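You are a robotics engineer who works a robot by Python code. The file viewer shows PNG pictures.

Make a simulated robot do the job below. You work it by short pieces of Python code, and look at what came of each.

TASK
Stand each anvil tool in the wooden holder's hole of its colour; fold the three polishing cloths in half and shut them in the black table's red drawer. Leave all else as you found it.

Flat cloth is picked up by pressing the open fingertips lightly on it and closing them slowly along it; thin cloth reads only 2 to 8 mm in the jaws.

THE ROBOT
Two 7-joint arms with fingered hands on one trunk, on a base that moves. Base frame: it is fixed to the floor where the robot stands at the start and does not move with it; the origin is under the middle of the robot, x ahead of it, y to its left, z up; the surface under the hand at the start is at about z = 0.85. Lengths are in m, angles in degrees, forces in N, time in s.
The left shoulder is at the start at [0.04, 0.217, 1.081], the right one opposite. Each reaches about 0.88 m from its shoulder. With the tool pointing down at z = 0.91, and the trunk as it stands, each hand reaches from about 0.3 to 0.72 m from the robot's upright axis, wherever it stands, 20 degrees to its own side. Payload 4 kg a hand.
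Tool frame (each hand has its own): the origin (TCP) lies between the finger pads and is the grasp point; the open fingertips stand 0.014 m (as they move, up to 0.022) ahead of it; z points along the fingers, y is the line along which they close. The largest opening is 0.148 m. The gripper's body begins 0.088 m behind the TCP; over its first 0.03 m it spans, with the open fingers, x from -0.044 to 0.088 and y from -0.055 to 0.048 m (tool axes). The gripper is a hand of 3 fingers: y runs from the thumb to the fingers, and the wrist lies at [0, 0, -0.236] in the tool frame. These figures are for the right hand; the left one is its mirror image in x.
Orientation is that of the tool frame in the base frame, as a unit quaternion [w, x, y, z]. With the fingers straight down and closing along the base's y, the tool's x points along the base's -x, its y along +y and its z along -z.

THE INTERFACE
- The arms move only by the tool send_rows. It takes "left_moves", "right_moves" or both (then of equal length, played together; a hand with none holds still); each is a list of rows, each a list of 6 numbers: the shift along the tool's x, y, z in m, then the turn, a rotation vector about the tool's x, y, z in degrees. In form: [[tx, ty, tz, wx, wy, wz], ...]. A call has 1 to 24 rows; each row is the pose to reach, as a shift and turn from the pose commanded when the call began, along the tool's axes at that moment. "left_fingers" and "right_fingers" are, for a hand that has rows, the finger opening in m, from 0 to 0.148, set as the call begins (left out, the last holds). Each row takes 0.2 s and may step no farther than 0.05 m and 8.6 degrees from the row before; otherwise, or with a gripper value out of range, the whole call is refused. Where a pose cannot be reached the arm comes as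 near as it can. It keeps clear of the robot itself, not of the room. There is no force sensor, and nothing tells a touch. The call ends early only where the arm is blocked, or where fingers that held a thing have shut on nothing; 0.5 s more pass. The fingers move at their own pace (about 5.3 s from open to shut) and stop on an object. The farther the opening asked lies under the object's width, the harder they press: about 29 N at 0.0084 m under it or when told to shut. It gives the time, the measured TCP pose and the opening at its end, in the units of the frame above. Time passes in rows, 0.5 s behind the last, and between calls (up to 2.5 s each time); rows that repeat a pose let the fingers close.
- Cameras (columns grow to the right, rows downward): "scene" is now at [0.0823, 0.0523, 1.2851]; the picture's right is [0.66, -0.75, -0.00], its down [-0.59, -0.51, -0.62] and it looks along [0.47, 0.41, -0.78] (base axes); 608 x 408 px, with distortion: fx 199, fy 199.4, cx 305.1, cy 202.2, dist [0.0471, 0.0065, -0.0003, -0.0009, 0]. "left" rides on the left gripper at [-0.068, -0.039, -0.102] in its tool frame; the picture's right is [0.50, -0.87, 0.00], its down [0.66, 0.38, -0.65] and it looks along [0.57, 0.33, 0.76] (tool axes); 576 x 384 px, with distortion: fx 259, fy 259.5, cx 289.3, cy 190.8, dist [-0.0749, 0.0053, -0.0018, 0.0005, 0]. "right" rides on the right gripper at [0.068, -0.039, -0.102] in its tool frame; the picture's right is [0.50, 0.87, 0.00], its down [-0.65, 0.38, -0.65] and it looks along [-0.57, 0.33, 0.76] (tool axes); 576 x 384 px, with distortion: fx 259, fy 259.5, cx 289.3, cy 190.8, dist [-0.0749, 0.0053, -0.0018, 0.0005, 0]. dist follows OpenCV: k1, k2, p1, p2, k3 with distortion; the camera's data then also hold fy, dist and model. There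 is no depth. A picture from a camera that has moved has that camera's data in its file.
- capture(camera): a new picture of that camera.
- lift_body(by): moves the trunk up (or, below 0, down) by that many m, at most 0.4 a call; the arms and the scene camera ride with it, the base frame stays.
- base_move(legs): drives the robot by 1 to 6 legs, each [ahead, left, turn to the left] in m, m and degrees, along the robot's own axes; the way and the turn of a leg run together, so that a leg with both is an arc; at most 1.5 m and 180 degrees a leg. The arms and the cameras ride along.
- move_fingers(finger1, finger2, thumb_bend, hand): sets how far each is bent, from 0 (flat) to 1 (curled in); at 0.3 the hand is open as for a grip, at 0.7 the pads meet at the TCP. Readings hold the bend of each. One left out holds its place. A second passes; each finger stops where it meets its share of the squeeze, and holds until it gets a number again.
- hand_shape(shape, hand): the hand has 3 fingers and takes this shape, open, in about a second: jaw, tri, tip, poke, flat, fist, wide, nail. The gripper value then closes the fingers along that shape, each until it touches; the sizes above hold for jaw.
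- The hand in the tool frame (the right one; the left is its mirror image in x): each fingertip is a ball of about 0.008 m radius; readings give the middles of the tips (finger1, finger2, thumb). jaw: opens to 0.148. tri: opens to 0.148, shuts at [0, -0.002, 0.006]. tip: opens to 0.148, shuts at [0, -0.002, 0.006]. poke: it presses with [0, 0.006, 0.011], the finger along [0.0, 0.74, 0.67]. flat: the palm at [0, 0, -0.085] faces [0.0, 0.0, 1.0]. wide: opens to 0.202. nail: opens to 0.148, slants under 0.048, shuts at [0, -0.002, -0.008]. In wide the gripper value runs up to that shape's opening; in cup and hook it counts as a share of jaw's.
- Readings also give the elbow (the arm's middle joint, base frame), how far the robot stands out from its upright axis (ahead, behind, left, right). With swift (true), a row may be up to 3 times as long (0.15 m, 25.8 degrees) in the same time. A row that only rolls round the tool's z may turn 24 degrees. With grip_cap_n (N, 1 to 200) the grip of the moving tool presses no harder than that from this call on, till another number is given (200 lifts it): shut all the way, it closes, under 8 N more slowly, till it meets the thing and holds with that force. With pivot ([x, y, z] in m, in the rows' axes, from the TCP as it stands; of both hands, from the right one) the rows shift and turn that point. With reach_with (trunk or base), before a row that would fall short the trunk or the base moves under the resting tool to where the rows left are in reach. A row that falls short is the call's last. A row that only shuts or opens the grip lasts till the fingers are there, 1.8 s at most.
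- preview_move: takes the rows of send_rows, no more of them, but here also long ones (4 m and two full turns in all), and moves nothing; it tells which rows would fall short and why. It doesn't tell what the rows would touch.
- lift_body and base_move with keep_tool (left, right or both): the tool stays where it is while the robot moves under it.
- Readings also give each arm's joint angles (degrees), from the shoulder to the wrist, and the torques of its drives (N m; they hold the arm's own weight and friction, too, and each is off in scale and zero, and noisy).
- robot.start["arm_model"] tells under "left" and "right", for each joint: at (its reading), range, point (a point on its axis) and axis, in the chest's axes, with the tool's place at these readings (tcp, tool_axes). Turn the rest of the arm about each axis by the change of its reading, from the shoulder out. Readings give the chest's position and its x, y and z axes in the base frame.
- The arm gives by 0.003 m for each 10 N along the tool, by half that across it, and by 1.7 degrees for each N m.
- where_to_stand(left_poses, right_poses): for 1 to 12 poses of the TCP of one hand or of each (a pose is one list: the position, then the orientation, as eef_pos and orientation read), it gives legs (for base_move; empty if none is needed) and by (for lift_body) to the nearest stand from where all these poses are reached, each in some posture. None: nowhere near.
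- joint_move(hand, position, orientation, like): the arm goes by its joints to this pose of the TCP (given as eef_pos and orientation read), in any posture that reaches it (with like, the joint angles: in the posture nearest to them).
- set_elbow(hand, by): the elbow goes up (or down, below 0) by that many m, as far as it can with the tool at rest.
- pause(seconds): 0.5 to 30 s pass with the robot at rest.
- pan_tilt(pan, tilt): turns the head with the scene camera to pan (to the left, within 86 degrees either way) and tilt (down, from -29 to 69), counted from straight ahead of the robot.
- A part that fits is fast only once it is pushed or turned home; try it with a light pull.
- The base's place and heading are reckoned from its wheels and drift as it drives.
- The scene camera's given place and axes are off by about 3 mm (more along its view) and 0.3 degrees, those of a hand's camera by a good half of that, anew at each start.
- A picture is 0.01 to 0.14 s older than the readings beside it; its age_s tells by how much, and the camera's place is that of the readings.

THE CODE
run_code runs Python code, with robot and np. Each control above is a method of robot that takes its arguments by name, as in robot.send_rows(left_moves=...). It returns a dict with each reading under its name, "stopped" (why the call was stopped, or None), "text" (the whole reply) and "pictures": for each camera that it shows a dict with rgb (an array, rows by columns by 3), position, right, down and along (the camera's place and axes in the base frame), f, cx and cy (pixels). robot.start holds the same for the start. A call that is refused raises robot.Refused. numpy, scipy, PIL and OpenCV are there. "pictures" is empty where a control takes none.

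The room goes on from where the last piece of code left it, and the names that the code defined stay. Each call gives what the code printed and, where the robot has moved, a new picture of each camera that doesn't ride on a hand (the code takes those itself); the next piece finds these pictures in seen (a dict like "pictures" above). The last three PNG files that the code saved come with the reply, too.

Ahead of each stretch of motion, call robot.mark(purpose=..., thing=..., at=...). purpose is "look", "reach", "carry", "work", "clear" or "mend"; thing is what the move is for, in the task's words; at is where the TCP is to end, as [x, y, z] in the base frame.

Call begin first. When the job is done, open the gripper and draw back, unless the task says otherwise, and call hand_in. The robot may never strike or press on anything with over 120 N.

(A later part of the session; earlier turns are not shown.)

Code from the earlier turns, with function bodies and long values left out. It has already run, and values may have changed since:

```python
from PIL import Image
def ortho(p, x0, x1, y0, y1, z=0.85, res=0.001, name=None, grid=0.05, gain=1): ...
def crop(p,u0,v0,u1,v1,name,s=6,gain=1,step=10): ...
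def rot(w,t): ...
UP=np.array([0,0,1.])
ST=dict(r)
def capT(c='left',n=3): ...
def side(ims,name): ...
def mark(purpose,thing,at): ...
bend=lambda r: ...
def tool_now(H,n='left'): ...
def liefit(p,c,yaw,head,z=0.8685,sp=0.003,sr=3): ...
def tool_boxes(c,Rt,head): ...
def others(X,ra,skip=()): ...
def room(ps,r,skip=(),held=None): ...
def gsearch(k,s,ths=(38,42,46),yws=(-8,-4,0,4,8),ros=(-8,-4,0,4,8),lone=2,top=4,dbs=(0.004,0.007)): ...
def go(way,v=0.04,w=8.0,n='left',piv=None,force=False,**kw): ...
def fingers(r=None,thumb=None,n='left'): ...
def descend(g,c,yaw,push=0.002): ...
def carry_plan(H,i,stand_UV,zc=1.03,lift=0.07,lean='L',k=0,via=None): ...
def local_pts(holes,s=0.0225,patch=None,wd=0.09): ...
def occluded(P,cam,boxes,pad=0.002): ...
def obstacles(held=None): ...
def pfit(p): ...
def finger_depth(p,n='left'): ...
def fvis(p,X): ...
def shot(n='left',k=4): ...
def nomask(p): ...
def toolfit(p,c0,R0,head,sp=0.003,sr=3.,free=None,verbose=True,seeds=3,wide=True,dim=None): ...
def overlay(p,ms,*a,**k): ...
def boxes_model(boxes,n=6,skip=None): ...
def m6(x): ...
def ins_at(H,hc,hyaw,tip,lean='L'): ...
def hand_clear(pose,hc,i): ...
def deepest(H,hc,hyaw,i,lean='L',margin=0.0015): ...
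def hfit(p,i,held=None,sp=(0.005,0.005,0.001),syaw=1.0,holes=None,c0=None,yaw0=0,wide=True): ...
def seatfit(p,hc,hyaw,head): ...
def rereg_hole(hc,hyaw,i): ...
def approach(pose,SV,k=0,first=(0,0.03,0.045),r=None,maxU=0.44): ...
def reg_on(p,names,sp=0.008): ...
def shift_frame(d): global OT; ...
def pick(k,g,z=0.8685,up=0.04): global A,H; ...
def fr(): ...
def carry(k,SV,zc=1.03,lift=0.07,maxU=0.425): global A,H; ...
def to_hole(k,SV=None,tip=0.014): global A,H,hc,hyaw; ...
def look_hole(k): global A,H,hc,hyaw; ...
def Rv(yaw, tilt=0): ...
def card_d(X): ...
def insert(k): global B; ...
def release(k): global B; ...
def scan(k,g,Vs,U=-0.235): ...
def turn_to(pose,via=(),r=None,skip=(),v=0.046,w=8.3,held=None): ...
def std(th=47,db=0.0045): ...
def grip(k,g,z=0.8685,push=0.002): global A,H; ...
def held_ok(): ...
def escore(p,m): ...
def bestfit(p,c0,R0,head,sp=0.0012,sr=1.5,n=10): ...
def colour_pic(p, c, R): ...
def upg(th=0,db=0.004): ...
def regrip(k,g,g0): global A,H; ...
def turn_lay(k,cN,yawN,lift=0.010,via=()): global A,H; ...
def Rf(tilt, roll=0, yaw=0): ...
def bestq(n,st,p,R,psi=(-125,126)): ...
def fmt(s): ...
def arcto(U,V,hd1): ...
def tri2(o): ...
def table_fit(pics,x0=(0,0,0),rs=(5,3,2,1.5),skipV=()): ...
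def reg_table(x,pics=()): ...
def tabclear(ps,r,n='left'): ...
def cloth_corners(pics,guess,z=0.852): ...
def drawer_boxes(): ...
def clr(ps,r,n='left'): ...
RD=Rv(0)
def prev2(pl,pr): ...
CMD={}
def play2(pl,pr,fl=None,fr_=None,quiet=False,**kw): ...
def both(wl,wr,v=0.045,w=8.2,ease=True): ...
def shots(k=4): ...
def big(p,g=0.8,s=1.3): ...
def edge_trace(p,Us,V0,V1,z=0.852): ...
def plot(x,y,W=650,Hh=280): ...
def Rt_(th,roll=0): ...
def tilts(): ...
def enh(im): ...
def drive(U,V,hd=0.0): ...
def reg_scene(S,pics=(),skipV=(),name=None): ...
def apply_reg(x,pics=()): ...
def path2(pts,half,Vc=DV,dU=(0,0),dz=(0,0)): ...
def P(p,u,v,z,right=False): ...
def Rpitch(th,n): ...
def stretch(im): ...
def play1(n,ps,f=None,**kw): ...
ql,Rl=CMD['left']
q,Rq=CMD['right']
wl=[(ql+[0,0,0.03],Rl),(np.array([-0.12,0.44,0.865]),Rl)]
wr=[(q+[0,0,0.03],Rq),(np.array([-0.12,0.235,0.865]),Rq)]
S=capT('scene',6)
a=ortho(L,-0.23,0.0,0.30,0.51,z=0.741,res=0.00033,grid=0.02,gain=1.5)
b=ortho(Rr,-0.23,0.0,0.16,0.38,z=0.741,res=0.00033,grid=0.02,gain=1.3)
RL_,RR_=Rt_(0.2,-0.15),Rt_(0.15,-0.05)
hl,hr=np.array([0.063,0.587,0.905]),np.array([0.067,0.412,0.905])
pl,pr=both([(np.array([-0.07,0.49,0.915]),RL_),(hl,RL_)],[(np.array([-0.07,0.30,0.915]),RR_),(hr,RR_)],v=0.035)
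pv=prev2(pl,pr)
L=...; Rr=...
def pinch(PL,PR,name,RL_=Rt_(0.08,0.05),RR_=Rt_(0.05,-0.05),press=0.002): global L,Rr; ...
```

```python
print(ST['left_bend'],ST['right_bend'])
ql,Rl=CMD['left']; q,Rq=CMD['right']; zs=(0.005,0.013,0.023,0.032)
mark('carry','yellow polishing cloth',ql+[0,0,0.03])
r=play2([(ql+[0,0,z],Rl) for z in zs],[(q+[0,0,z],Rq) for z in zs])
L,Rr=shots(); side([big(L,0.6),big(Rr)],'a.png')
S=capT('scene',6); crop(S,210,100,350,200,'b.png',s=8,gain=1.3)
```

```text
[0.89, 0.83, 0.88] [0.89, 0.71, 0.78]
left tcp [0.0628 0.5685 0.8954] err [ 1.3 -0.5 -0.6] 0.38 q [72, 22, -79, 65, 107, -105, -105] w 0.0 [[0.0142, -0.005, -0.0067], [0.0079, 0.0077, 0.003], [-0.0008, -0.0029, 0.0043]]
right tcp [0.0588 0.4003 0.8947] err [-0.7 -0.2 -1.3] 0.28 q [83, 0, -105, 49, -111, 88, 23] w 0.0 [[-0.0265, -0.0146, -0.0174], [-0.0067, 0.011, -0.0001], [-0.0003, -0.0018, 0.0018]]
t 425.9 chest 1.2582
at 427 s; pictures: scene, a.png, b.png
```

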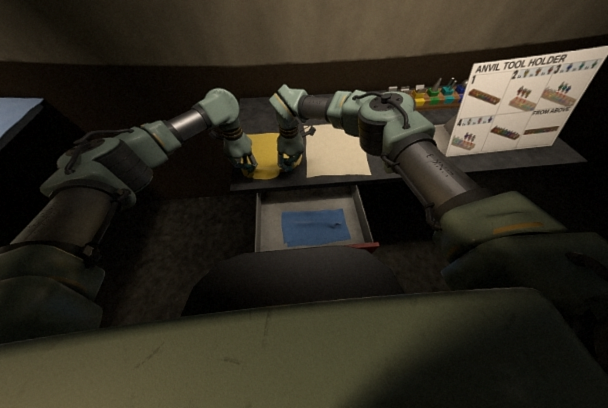

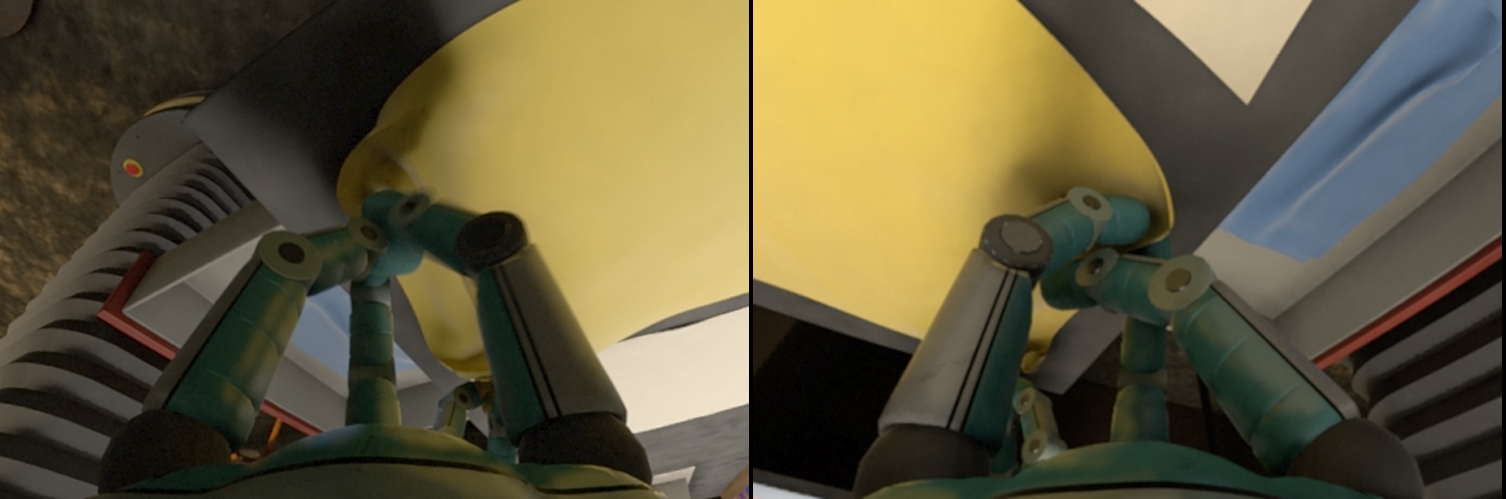

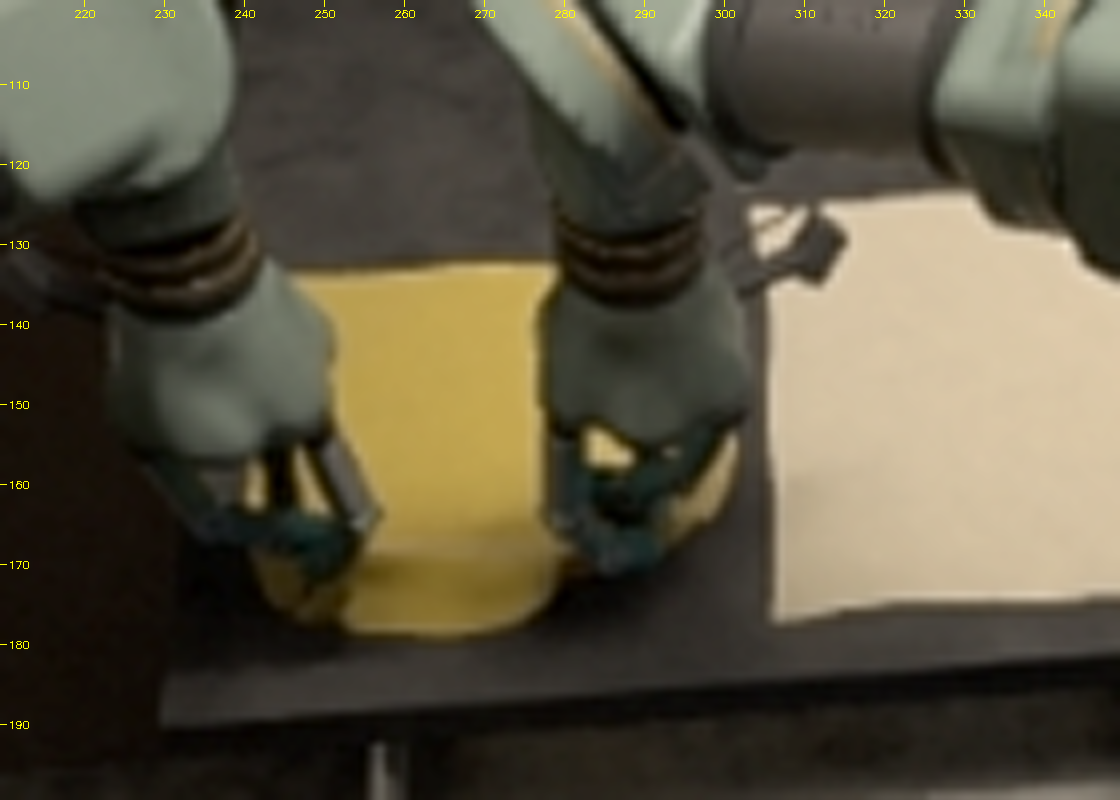

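```python
L,Rr=shots(6); S=capT('scene',6)
side([crop(L,200,60,440,320,None,s=3,gain=1.6),crop(Rr,160,60,400,320,None,s=3,gain=1.3)],'a.png')
crop(S,215,140,315,195,'b.png',s=12,gain=1.5,step=5);
```

```text
at 427 s; pictures: a.png, b.png
```

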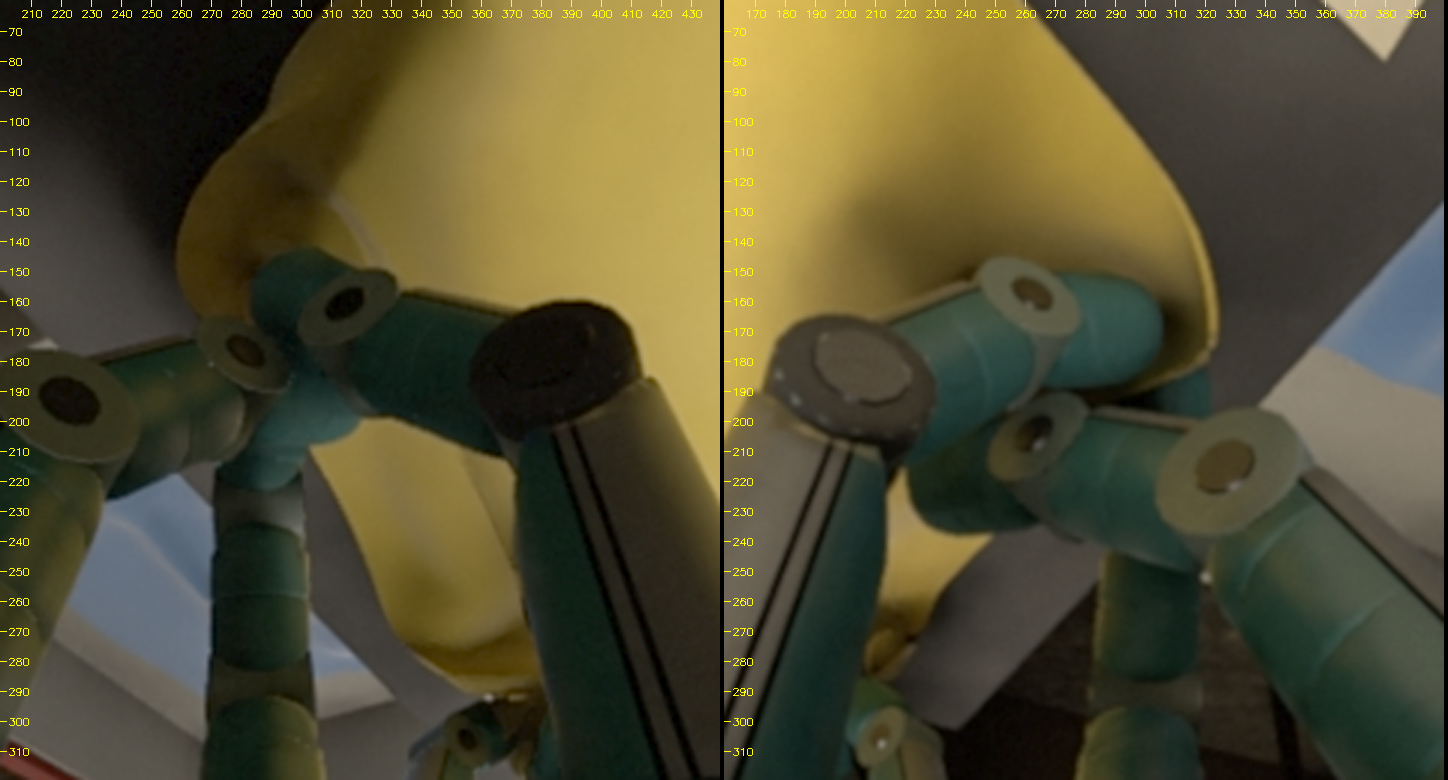

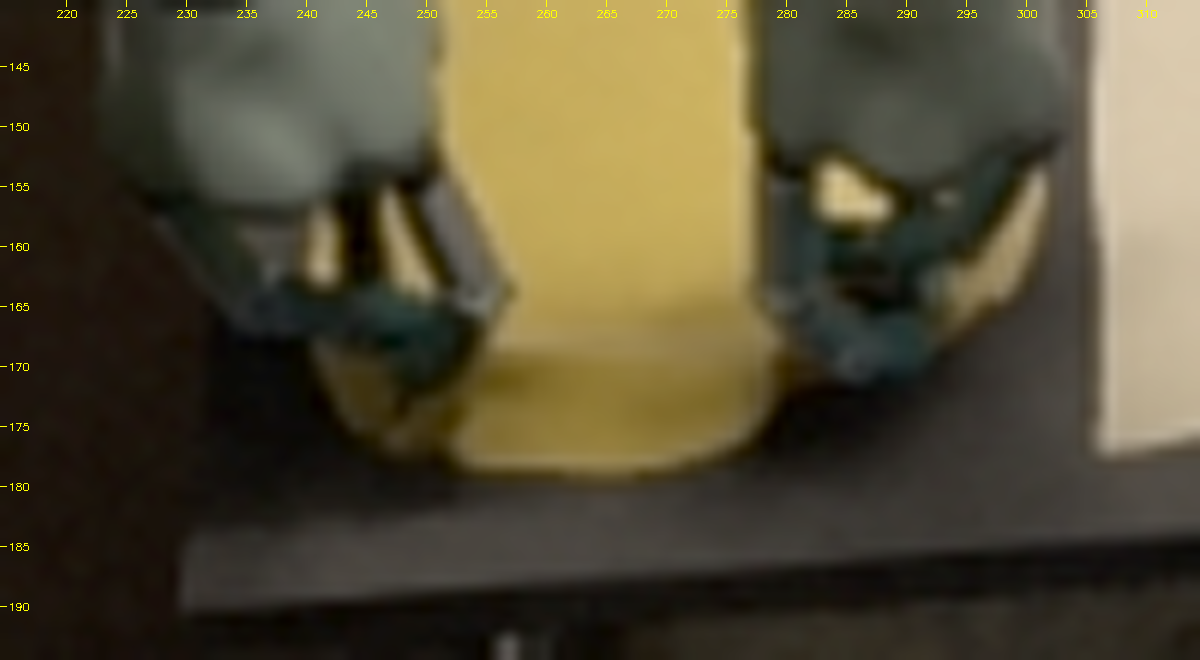

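```python
ql,Rl=CMD['left']; q,Rq=CMD['right']; zs=(0.008,0.02,0.033,0.04)
r=play2([(ql+[0,0,z],Rl) for z in zs],[(q+[0,0,z],Rq) for z in zs])
L,Rr=shots(3); side([big(L,0.6),big(Rr)],'a.png')
S=capT('scene',4); crop(S,205,110,345,200,'b.png',s=8,gain=1.4);
```

```text
left tcp [0.0623 0.5686 0.935 ] err [ 0.8 -0.4 -1. ] 0.38 q [76, 23, -79, 68, 112, -109, -101] w 0.0007 [[0.0124, -0.0041, -0.0031], [0.0121, 0.0091, 0.0049], [0.0003, -0.0062, 0.0057]]
right tcp [0.0586 0.4008 0.9347] err [-0.9  0.3 -1.3] 0.28 q [88, 1, -105, 53, -110, 91, 24] w 0.0 [[-0.0265, -0.0146, -0.0174], [-0.0067, 0.011, -0.0001], [0.0001, -0.0009, 0.0033]]
t 428.3 chest 1.2582
at 428 s; pictures: scene, a.png, b.png
```

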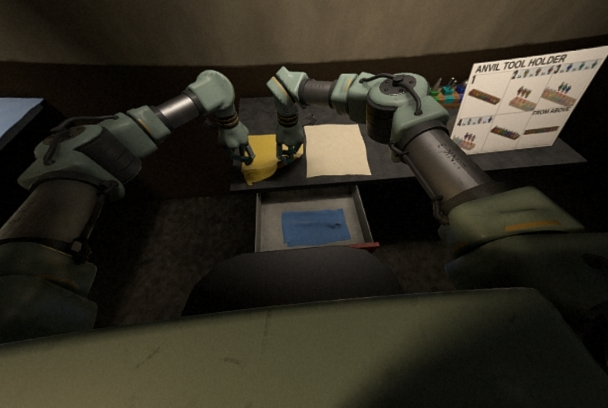

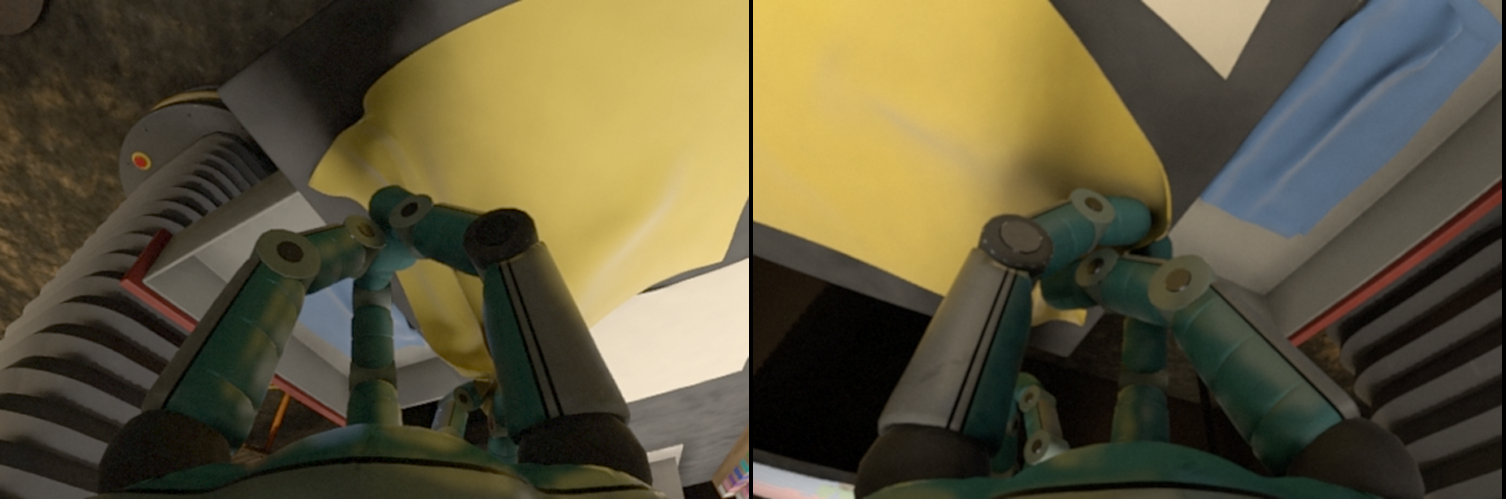

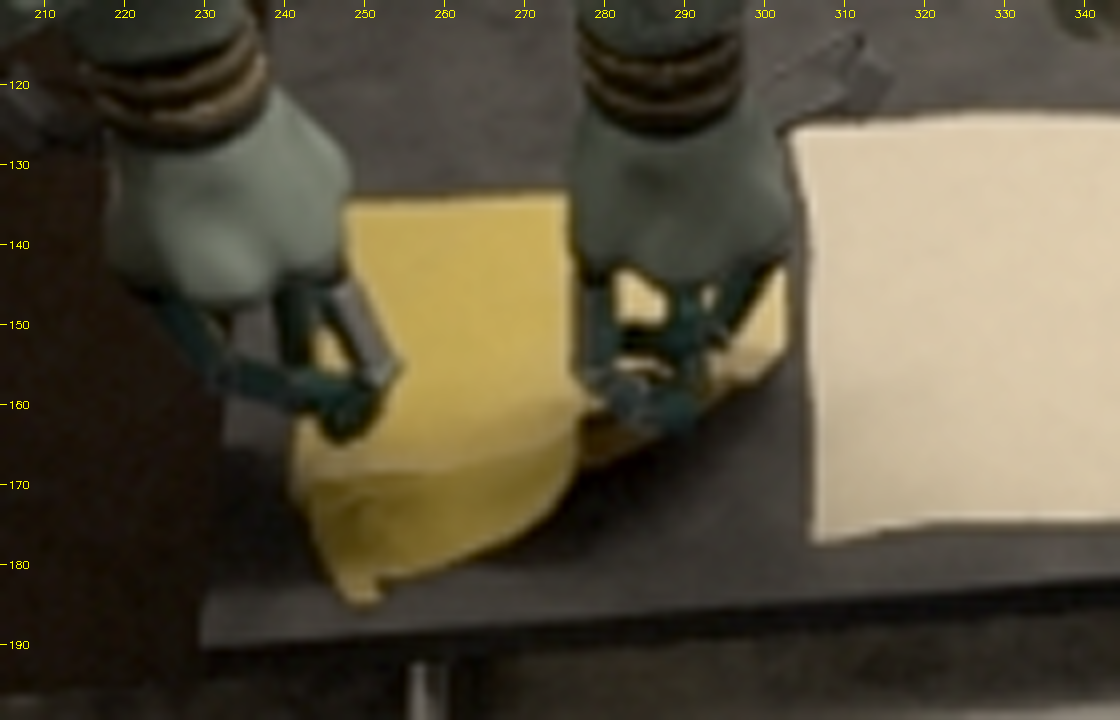

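```python
L,Rr=shots(5); S=capT('scene',6)
side([ortho(S,-0.04,0.36,0.33,0.66,z=0.852,res=0.0006,grid=0.02,gain=1.3),stretch(ortho(L,-0.04,0.20,0.42,0.66,z=0.853,res=0.00036,grid=0.02,gain=1.3))],'a.png')
print(ST['left_fingertips'],ST['left_bend'],ST['right_bend'])
```

```text
[[0.0124, -0.0041, -0.0031], [0.0121, 0.0091, 0.0049], [0.0003, -0.0062, 0.0057]] [0.8, 0.67, 0.7] [0.89, 0.71, 0.78]
at 428 s; pictures: a.png
```

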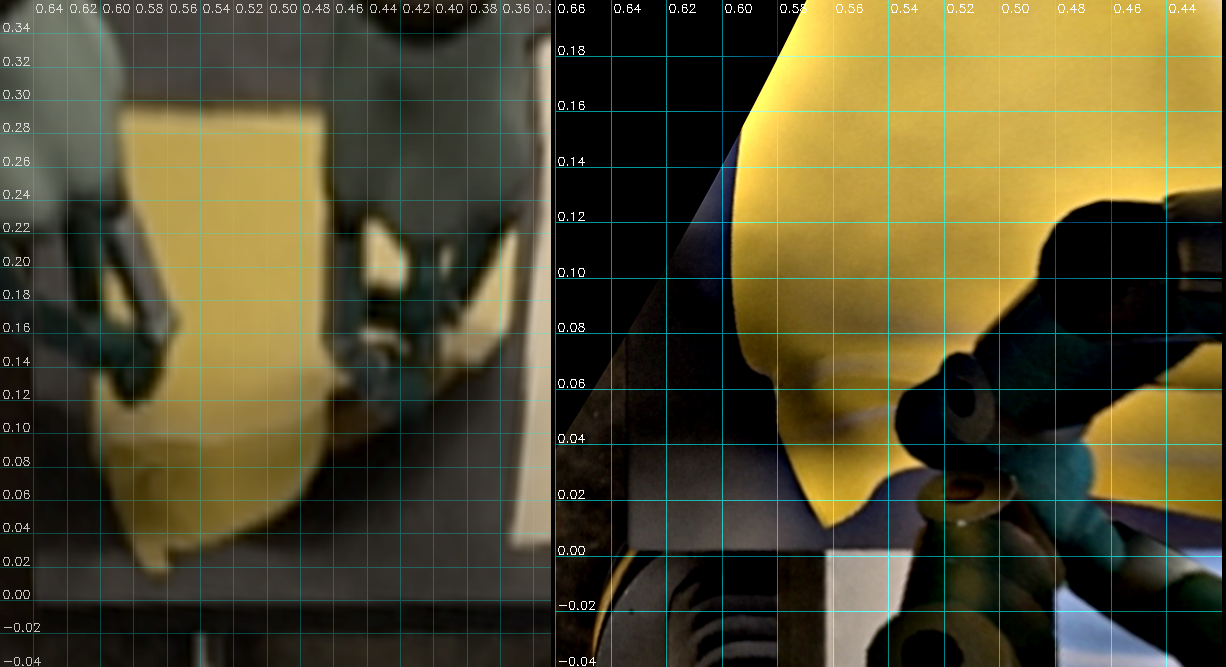

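```python
ql,Rl=CMD['left']; q,Rq=CMD['right']
mark('mend','yellow polishing cloth',[0.04,0.39,0.88])
pl,pr=both([(np.array([0.055,0.568,0.915]),Rl)],[(np.array([0.035,0.388,0.888]),Rq)],v=0.014)
r=play2(pl,pr,fl=0.08,quiet=True)
pl=[CMD['left']]*8; pr=[CMD['right']]*5+[(np.array([0.035+0.015*t,0.388+0.008*t,0.888+0.027*t]),Rq) for t in(0.3,0.7,1)]
r=play2(pl,pr,fr_=0.08)
L,Rr=shots(4); S=capT('scene',6); side([big(L,0.7),big(Rr)],'a.png')
side([ortho(L,-0.04,0.16,0.47,0.65,z=0.852,res=0.0003,grid=0.02,gain=1.3),ortho(Rr,-0.04,0.16,0.32,0.50,z=0.852,res=0.0003,grid=0.02)],'b.png')
ortho(S,-0.04,0.36,0.30,0.66,z=0.852,res=0.0006,grid=0.02,gain=1.3,name='c.png');
```

```text
left tcp [0.0561 0.5671 0.9142] err [ 1.1 -0.9 -0.8] 0.38 q [74, 23, -79, 69, 109, -107, -101] w 0.0799 [[-0.0407, 0.024, 0.0059], [0.0428, 0.0241, 0.006], [-0.0003, -0.048, 0.006]]
right tcp [0.0488 0.3962 0.9147] err [-1.2  0.2 -0.3] 0.26 q [86, 3, -105, 57, -111, 89, 27] w 0.0803 [[0.0421, 0.0236, 0.0061], [-0.0425, 0.0245, 0.0063], [0.0004, -0.048, 0.0064]]
t 432.9 chest 1.2582
at 433 s; pictures: scene, a.png, b.png, c.png
```

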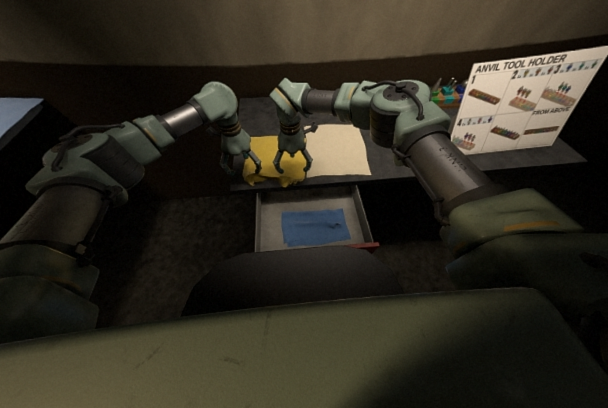

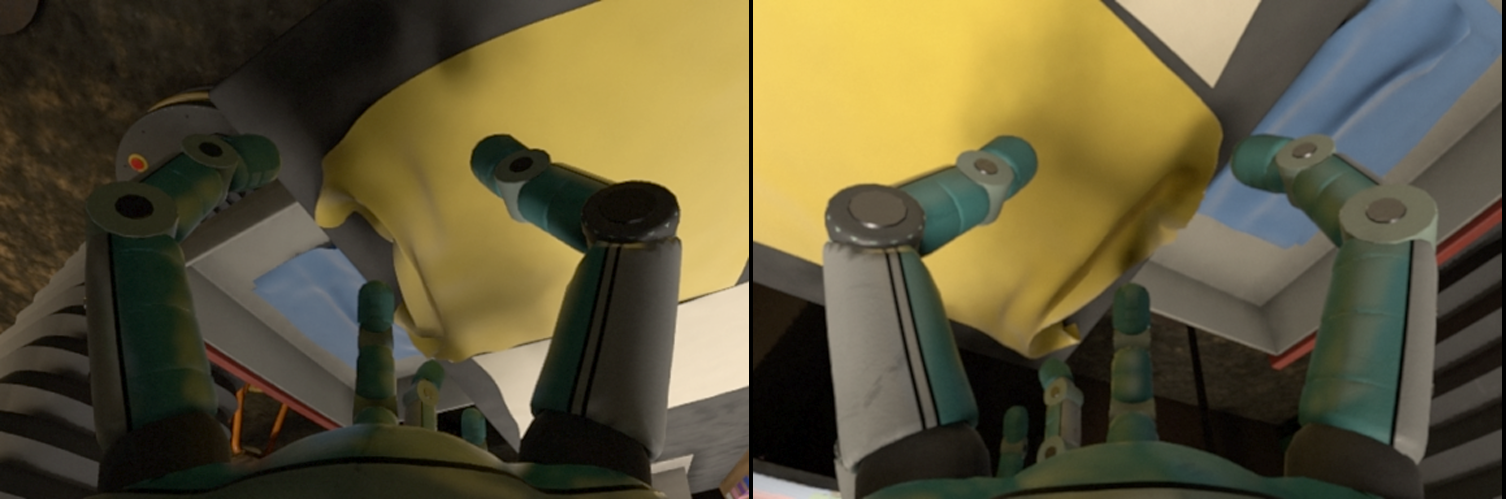

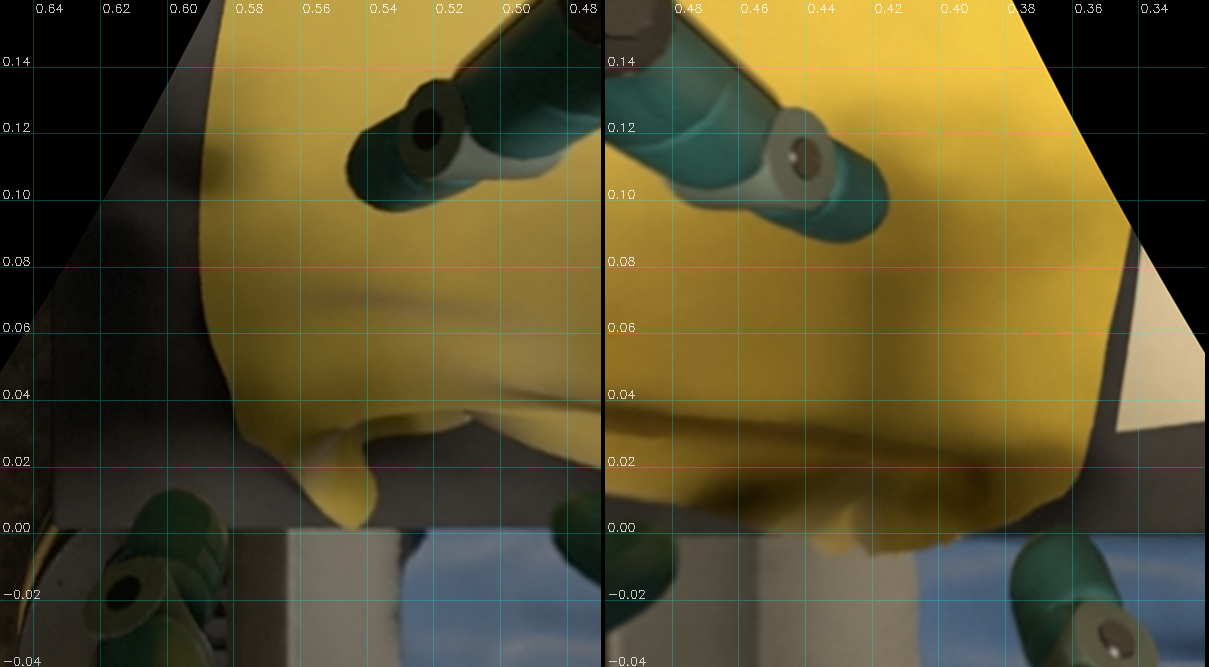

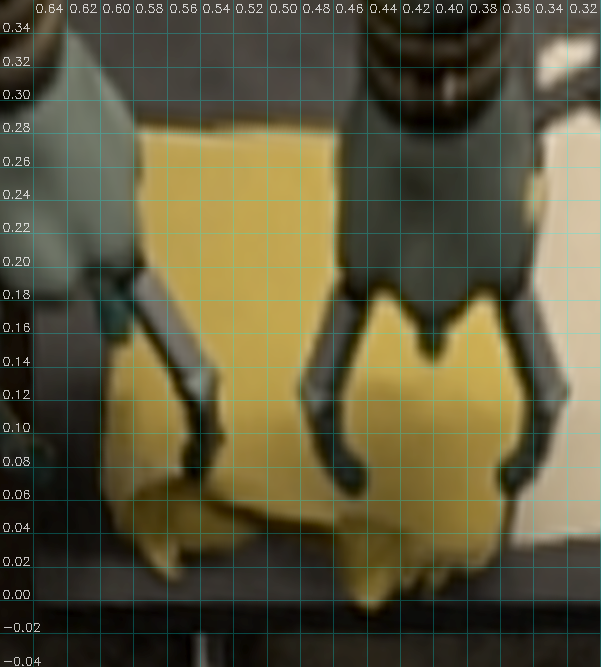

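```python
RL_,RR_=Rt_(0.08,0.05),Rt_(0.05,-0.05)
for U in(0.075,0.085,0.095,0.105):
    print(U,prev2([(np.array([U,0.548,0.864]),RL_)],[(np.array([U,0.385,0.864]),RR_)])[:230])
side([stretch(ortho(L,-0.02,0.26,0.40,0.63,z=0.852,res=0.0004,grid=0.02,gain=1.3)),stretch(ortho(Rr,-0.02,0.26,0.30,0.53,z=0.852,res=0.0004,grid=0.02))],'b.png')
Image.fromarray(np.hstack([big(L,0.7,1.3),big(Rr,0.8,1.3)])).save('a.png')
```

```text
0.075 every row is in reach
0.085 every row is in reach
0.095 right hand would fall short: row 1 (row 1: the arm is stretched; short by 0.007 m and 0.0 degrees; the last pose is in reach with the trunk moved by -0.05 m; with reach_with the robot looks for a place from which the rows are in r
0.105 right hand would fall short: row 1 (row 1: the arm is stretched; short by 0.018 m and 0.0 degrees; the last pose is in reach with the trunk moved by -0.1 m; with reach_with the robot looks for a place from which the rows are in re
at 433 s; pictures: scene, b.png, a.png
```

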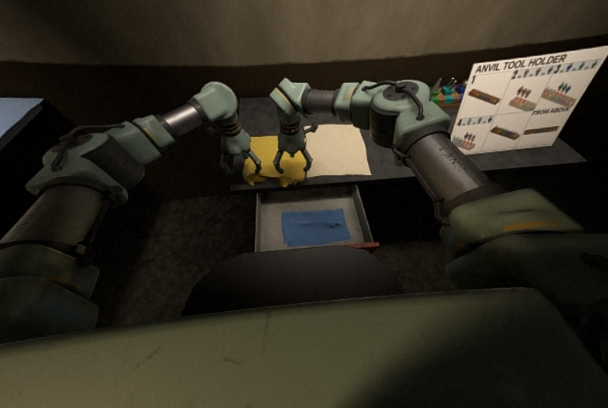

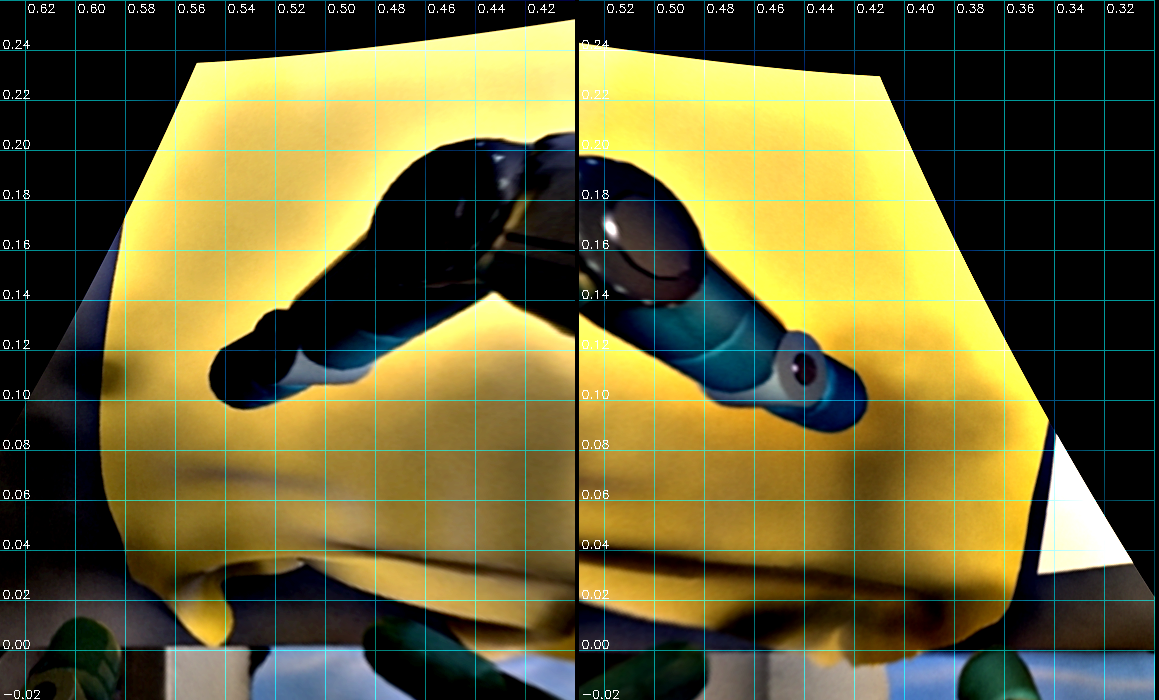

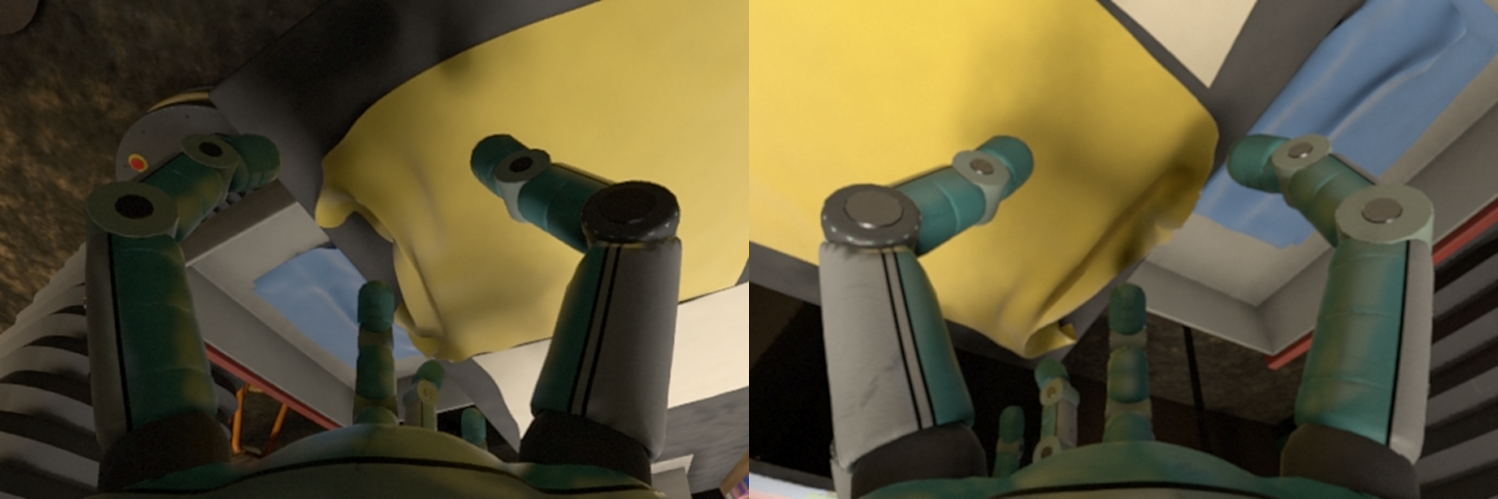

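```python
PL=np.array([0.097,0.553,0.866]); PR=np.array([0.085,0.393,0.866]); dv=np.array([-0.05,0.017,0])
zs=(0.028,0.011,0.002,-0.002); ts=np.arange(1,11)/10
pl=[(PL+[0,0,z],RL_) for z in zs]+[(PL+[0,0,-0.002]+dv*t,RL_) for t in ts]; pr=[(PR+[0,0,z],RR_) for z in zs]+[(PR+[0,0,-0.002]+dv*t,RR_) for t in ts]
pl.insert(0,((CMD['left'][0]+pl[0][0])/2,RL_)); pr.insert(0,((CMD['right'][0]+pr[0][0])/2,RR_))
up=[(0.003,0.008),(0.012,0.025),(0.02,0.045)]
pl+=[(PL+dv+[a,0,z],RL_) for a,z in up]; pr+=[(PR+dv+[a,0,z],RR_) for a,z in up]
pv=prev2(pl,pr); print(len(pl),pv)
if pv.startswith('every'):
    mark('work','yellow polishing cloth',PL+dv)
    r=play2(pl,pr)
    L,Rr=shots(4); S=capT('scene',6); side([big(L,0.7),big(Rr)],'a.png')
    side([ortho(L,-0.06,0.22,0.44,0.65,z=0.852,res=0.0004,grid=0.02,gain=1.3),ortho(Rr,-0.06,0.22,0.31,0.52,z=0.852,res=0.0004,grid=0.02)],'b.png')
    ortho(S,-0.08,0.36,0.28,0.66,z=0.852,res=0.0006,grid=0.02,gain=1.3,name='c.png');
```

```text
18 every row is in reach
left tcp [0.0679 0.5694 0.9104] err [ 0.9 -0.6 -0.6] 0.38 q [73, 22, -77, 64, 108, -107, -105] w 0.0806 [[-0.0425, 0.0252, 0.0052], [0.0428, 0.0241, 0.006], [-0.0003, -0.048, 0.006]]
right tcp [0.054  0.4097 0.9105] err [-1.  -0.3 -0.5] 0.26 q [85, 0, -106, 51, -110, 89, 25] w 0.0803 [[0.0421, 0.0236, 0.0061], [-0.0425, 0.0245, 0.0063], [0.0004, -0.048, 0.0064]]
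t 437.0 chest 1.2582
at 437 s; pictures: scene, a.png, b.png, c.png
```

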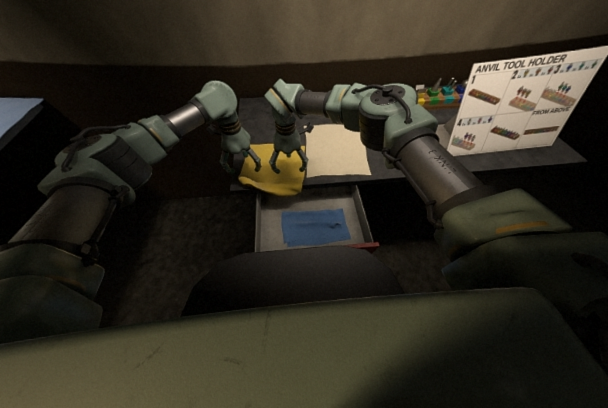

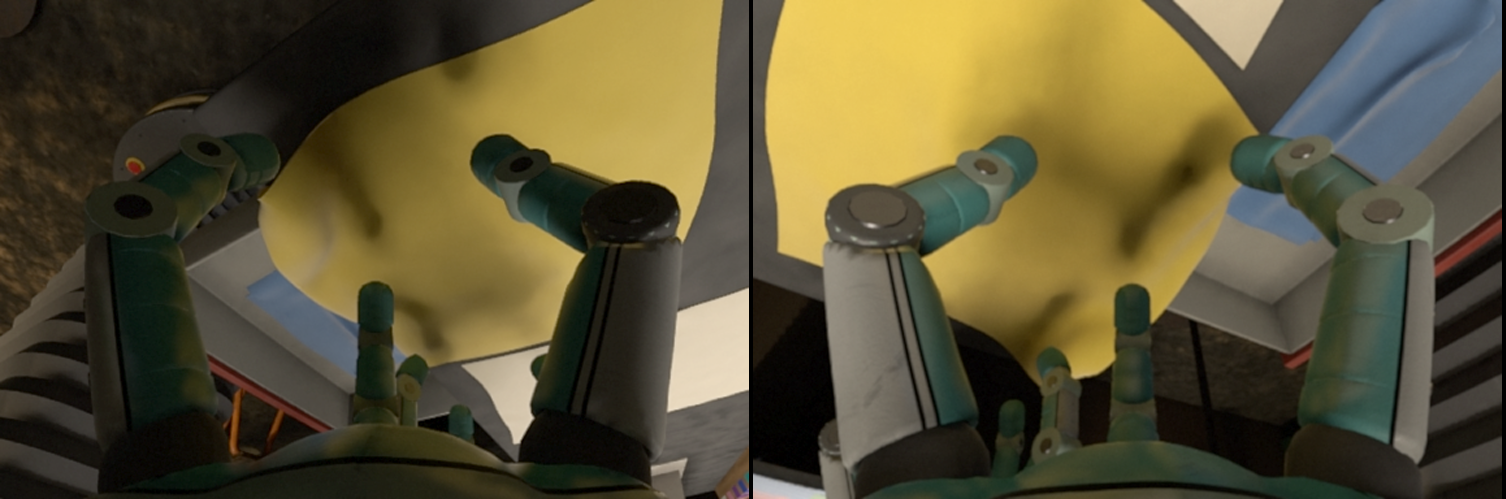

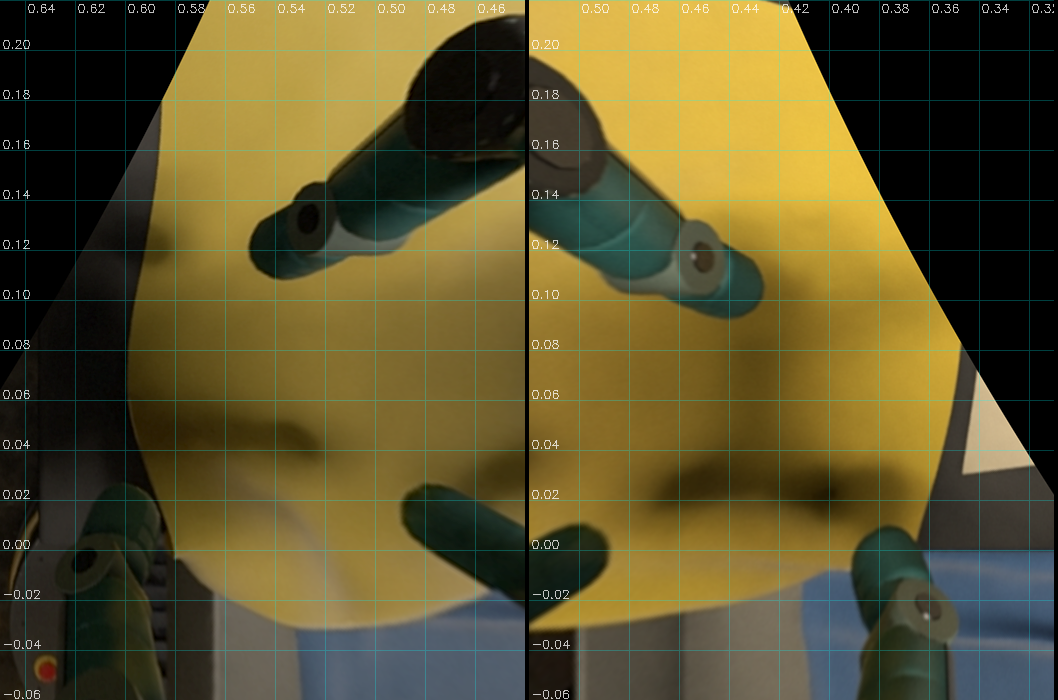

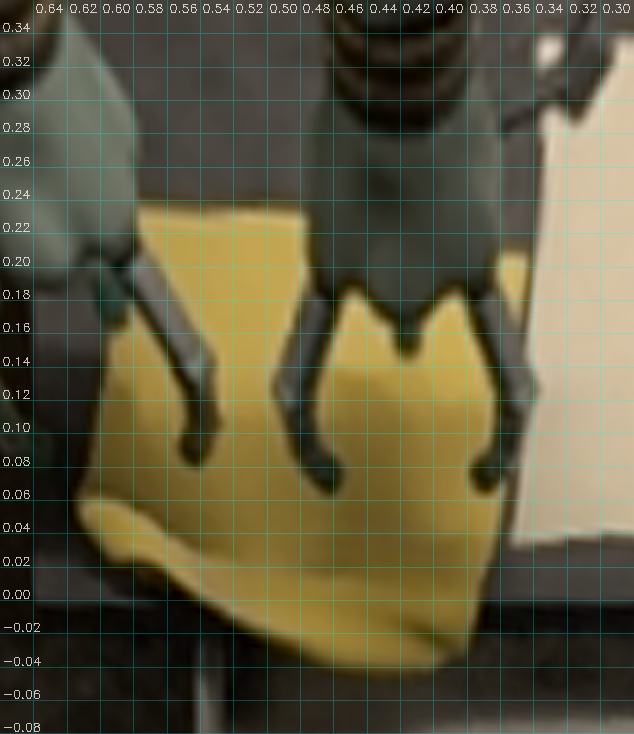

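```python
L,Rr=shots(6)
side([ortho(Rr,0.0,0.28,0.40,0.64,z=0.852,res=0.0004,grid=0.02),ortho(L,0.0,0.28,0.30,0.54,z=0.852,res=0.0004,grid=0.02)],'a.png')
crop(S,225,135,325,205,'b.png',s=12,gain=1.5,step=5);
```

```text
at 437 s; pictures: a.png, b.png
```

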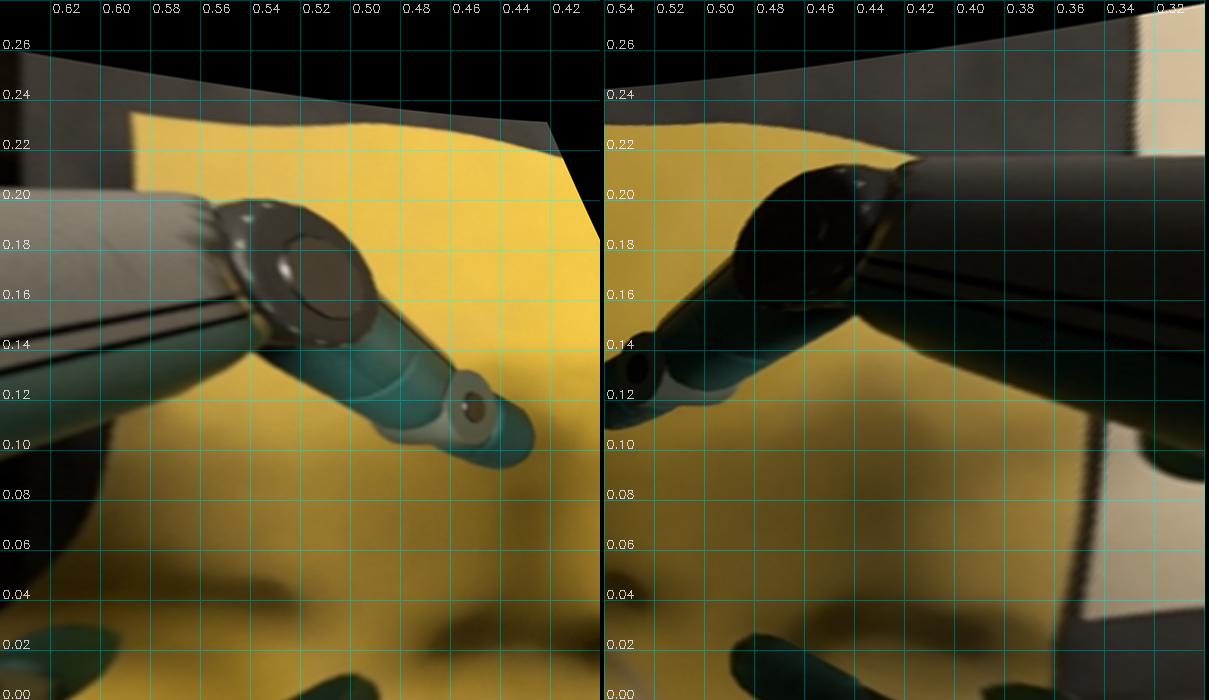

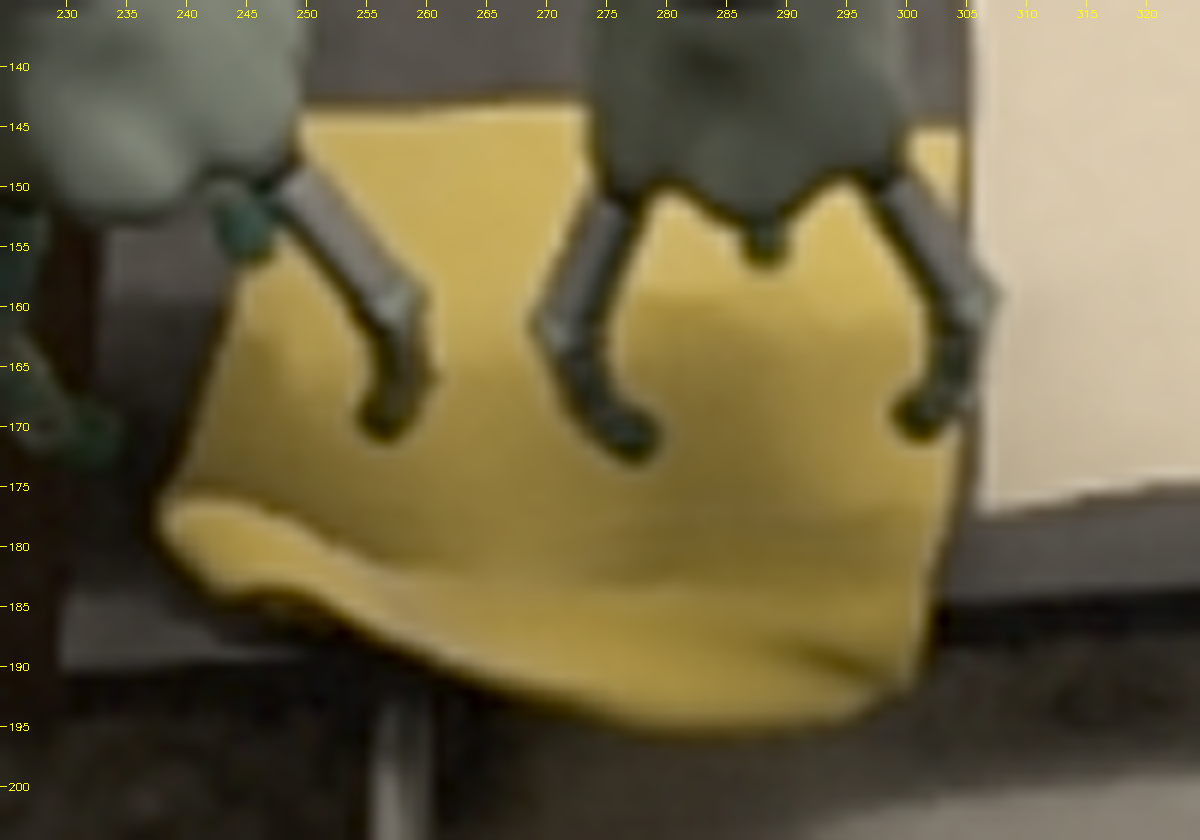

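```python
Ry=rot(UP,np.radians(-6.0)); RLy,RRy=RL_@(RD.T@Ry@RD),RR_@(RD.T@Ry@RD)
PL=np.array([0.062,0.556,0.866]); PR=np.array([0.044,0.397,0.866]); zs=(0.026,0.010,0.002,-0.002)
pl=[(PL+[0,0,z],RLy) for z in zs]; pr=[(PR+[0,0,z],RRy) for z in zs]; pv=prev2(pl,pr); print(pv)
if pv.startswith('every'):
    mark('reach','yellow polishing cloth',PL)
    r=play2(pl,pr); tilts(); L,Rr=shots(); side([big(L,0.7),big(Rr)],'a.png')
    mark('work','yellow polishing cloth',PL)
    r=play2([pl[-1]]*3,[pr[-1]]*3,fl=0.05,fr_=0.05); tilts(); print(ST['left_bend'],ST['right_bend'])
    L,Rr=shots(2); side([big(L,0.7),big(Rr)],'b.png')
```

```text
every row is in reach
left tcp [0.0628 0.555  0.8657] err [ 0.8 -1.   1.7] 0.20 q [69, 19, -77, 60, 102, -103, -113] w 0.0803 [[-0.0423, 0.0238, 0.0064], [0.0428, 0.0241, 0.006], [-0.0003, -0.048, 0.006]]
right tcp [0.043  0.3968 0.8656] err [-1.  -0.2  1.6] 0.14 q [81, 2, -106, 53, -112, 84, 33] w 0.0799 [[0.0421, 0.0236, 0.0061], [-0.0425, 0.0245, 0.0063], [0.0004, -0.048, 0.0064]]
t 438.2 chest 1.2583
left thumb-down 0.25 roll -0.05 z 0.8657 J1 tq 16.58 | right thumb-down 0.16 roll 0.02 z 0.8656 J1 tq 16.46 | 
STOPPED: stopped in row 1 (right hand): the held thing left the tool; the commanded pose is now the measured one
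left tcp [0.063  0.5543 0.8653] err [ 1.  -1.7  1.3] 0.29 q [69, 19, -77, 61, 102, -103, -113] w 0.0486 [[-0.0269, 0.0148, 0.005], [0.0267, 0.0157, 0.0057], [0.0003, -0.0314, 0.006]]
right tcp [0.0442 0.3953 0.8662] err [ 0.2 -1.7  2.2] 0.17 q [81, 2, -106, 53, -112, 85, 33] w 0.0529 [[0.0279, 0.0172, 0.0066], [-0.0292, 0.0176, 0.0063], [0.0004, -0.0359, 0.0068]]
t 440.2 chest 1.2582
left thumb-down 0.12 roll -0.23 z 0.8653 J1 tq 16.93 | right thumb-down 0.18 roll -0.14 z 0.8662 J1 tq 18.11 | 
[0.59, 0.57, 0.56] [0.57, 0.56, 0.55]
at 440 s; pictures: scene, a.png, b.png
```

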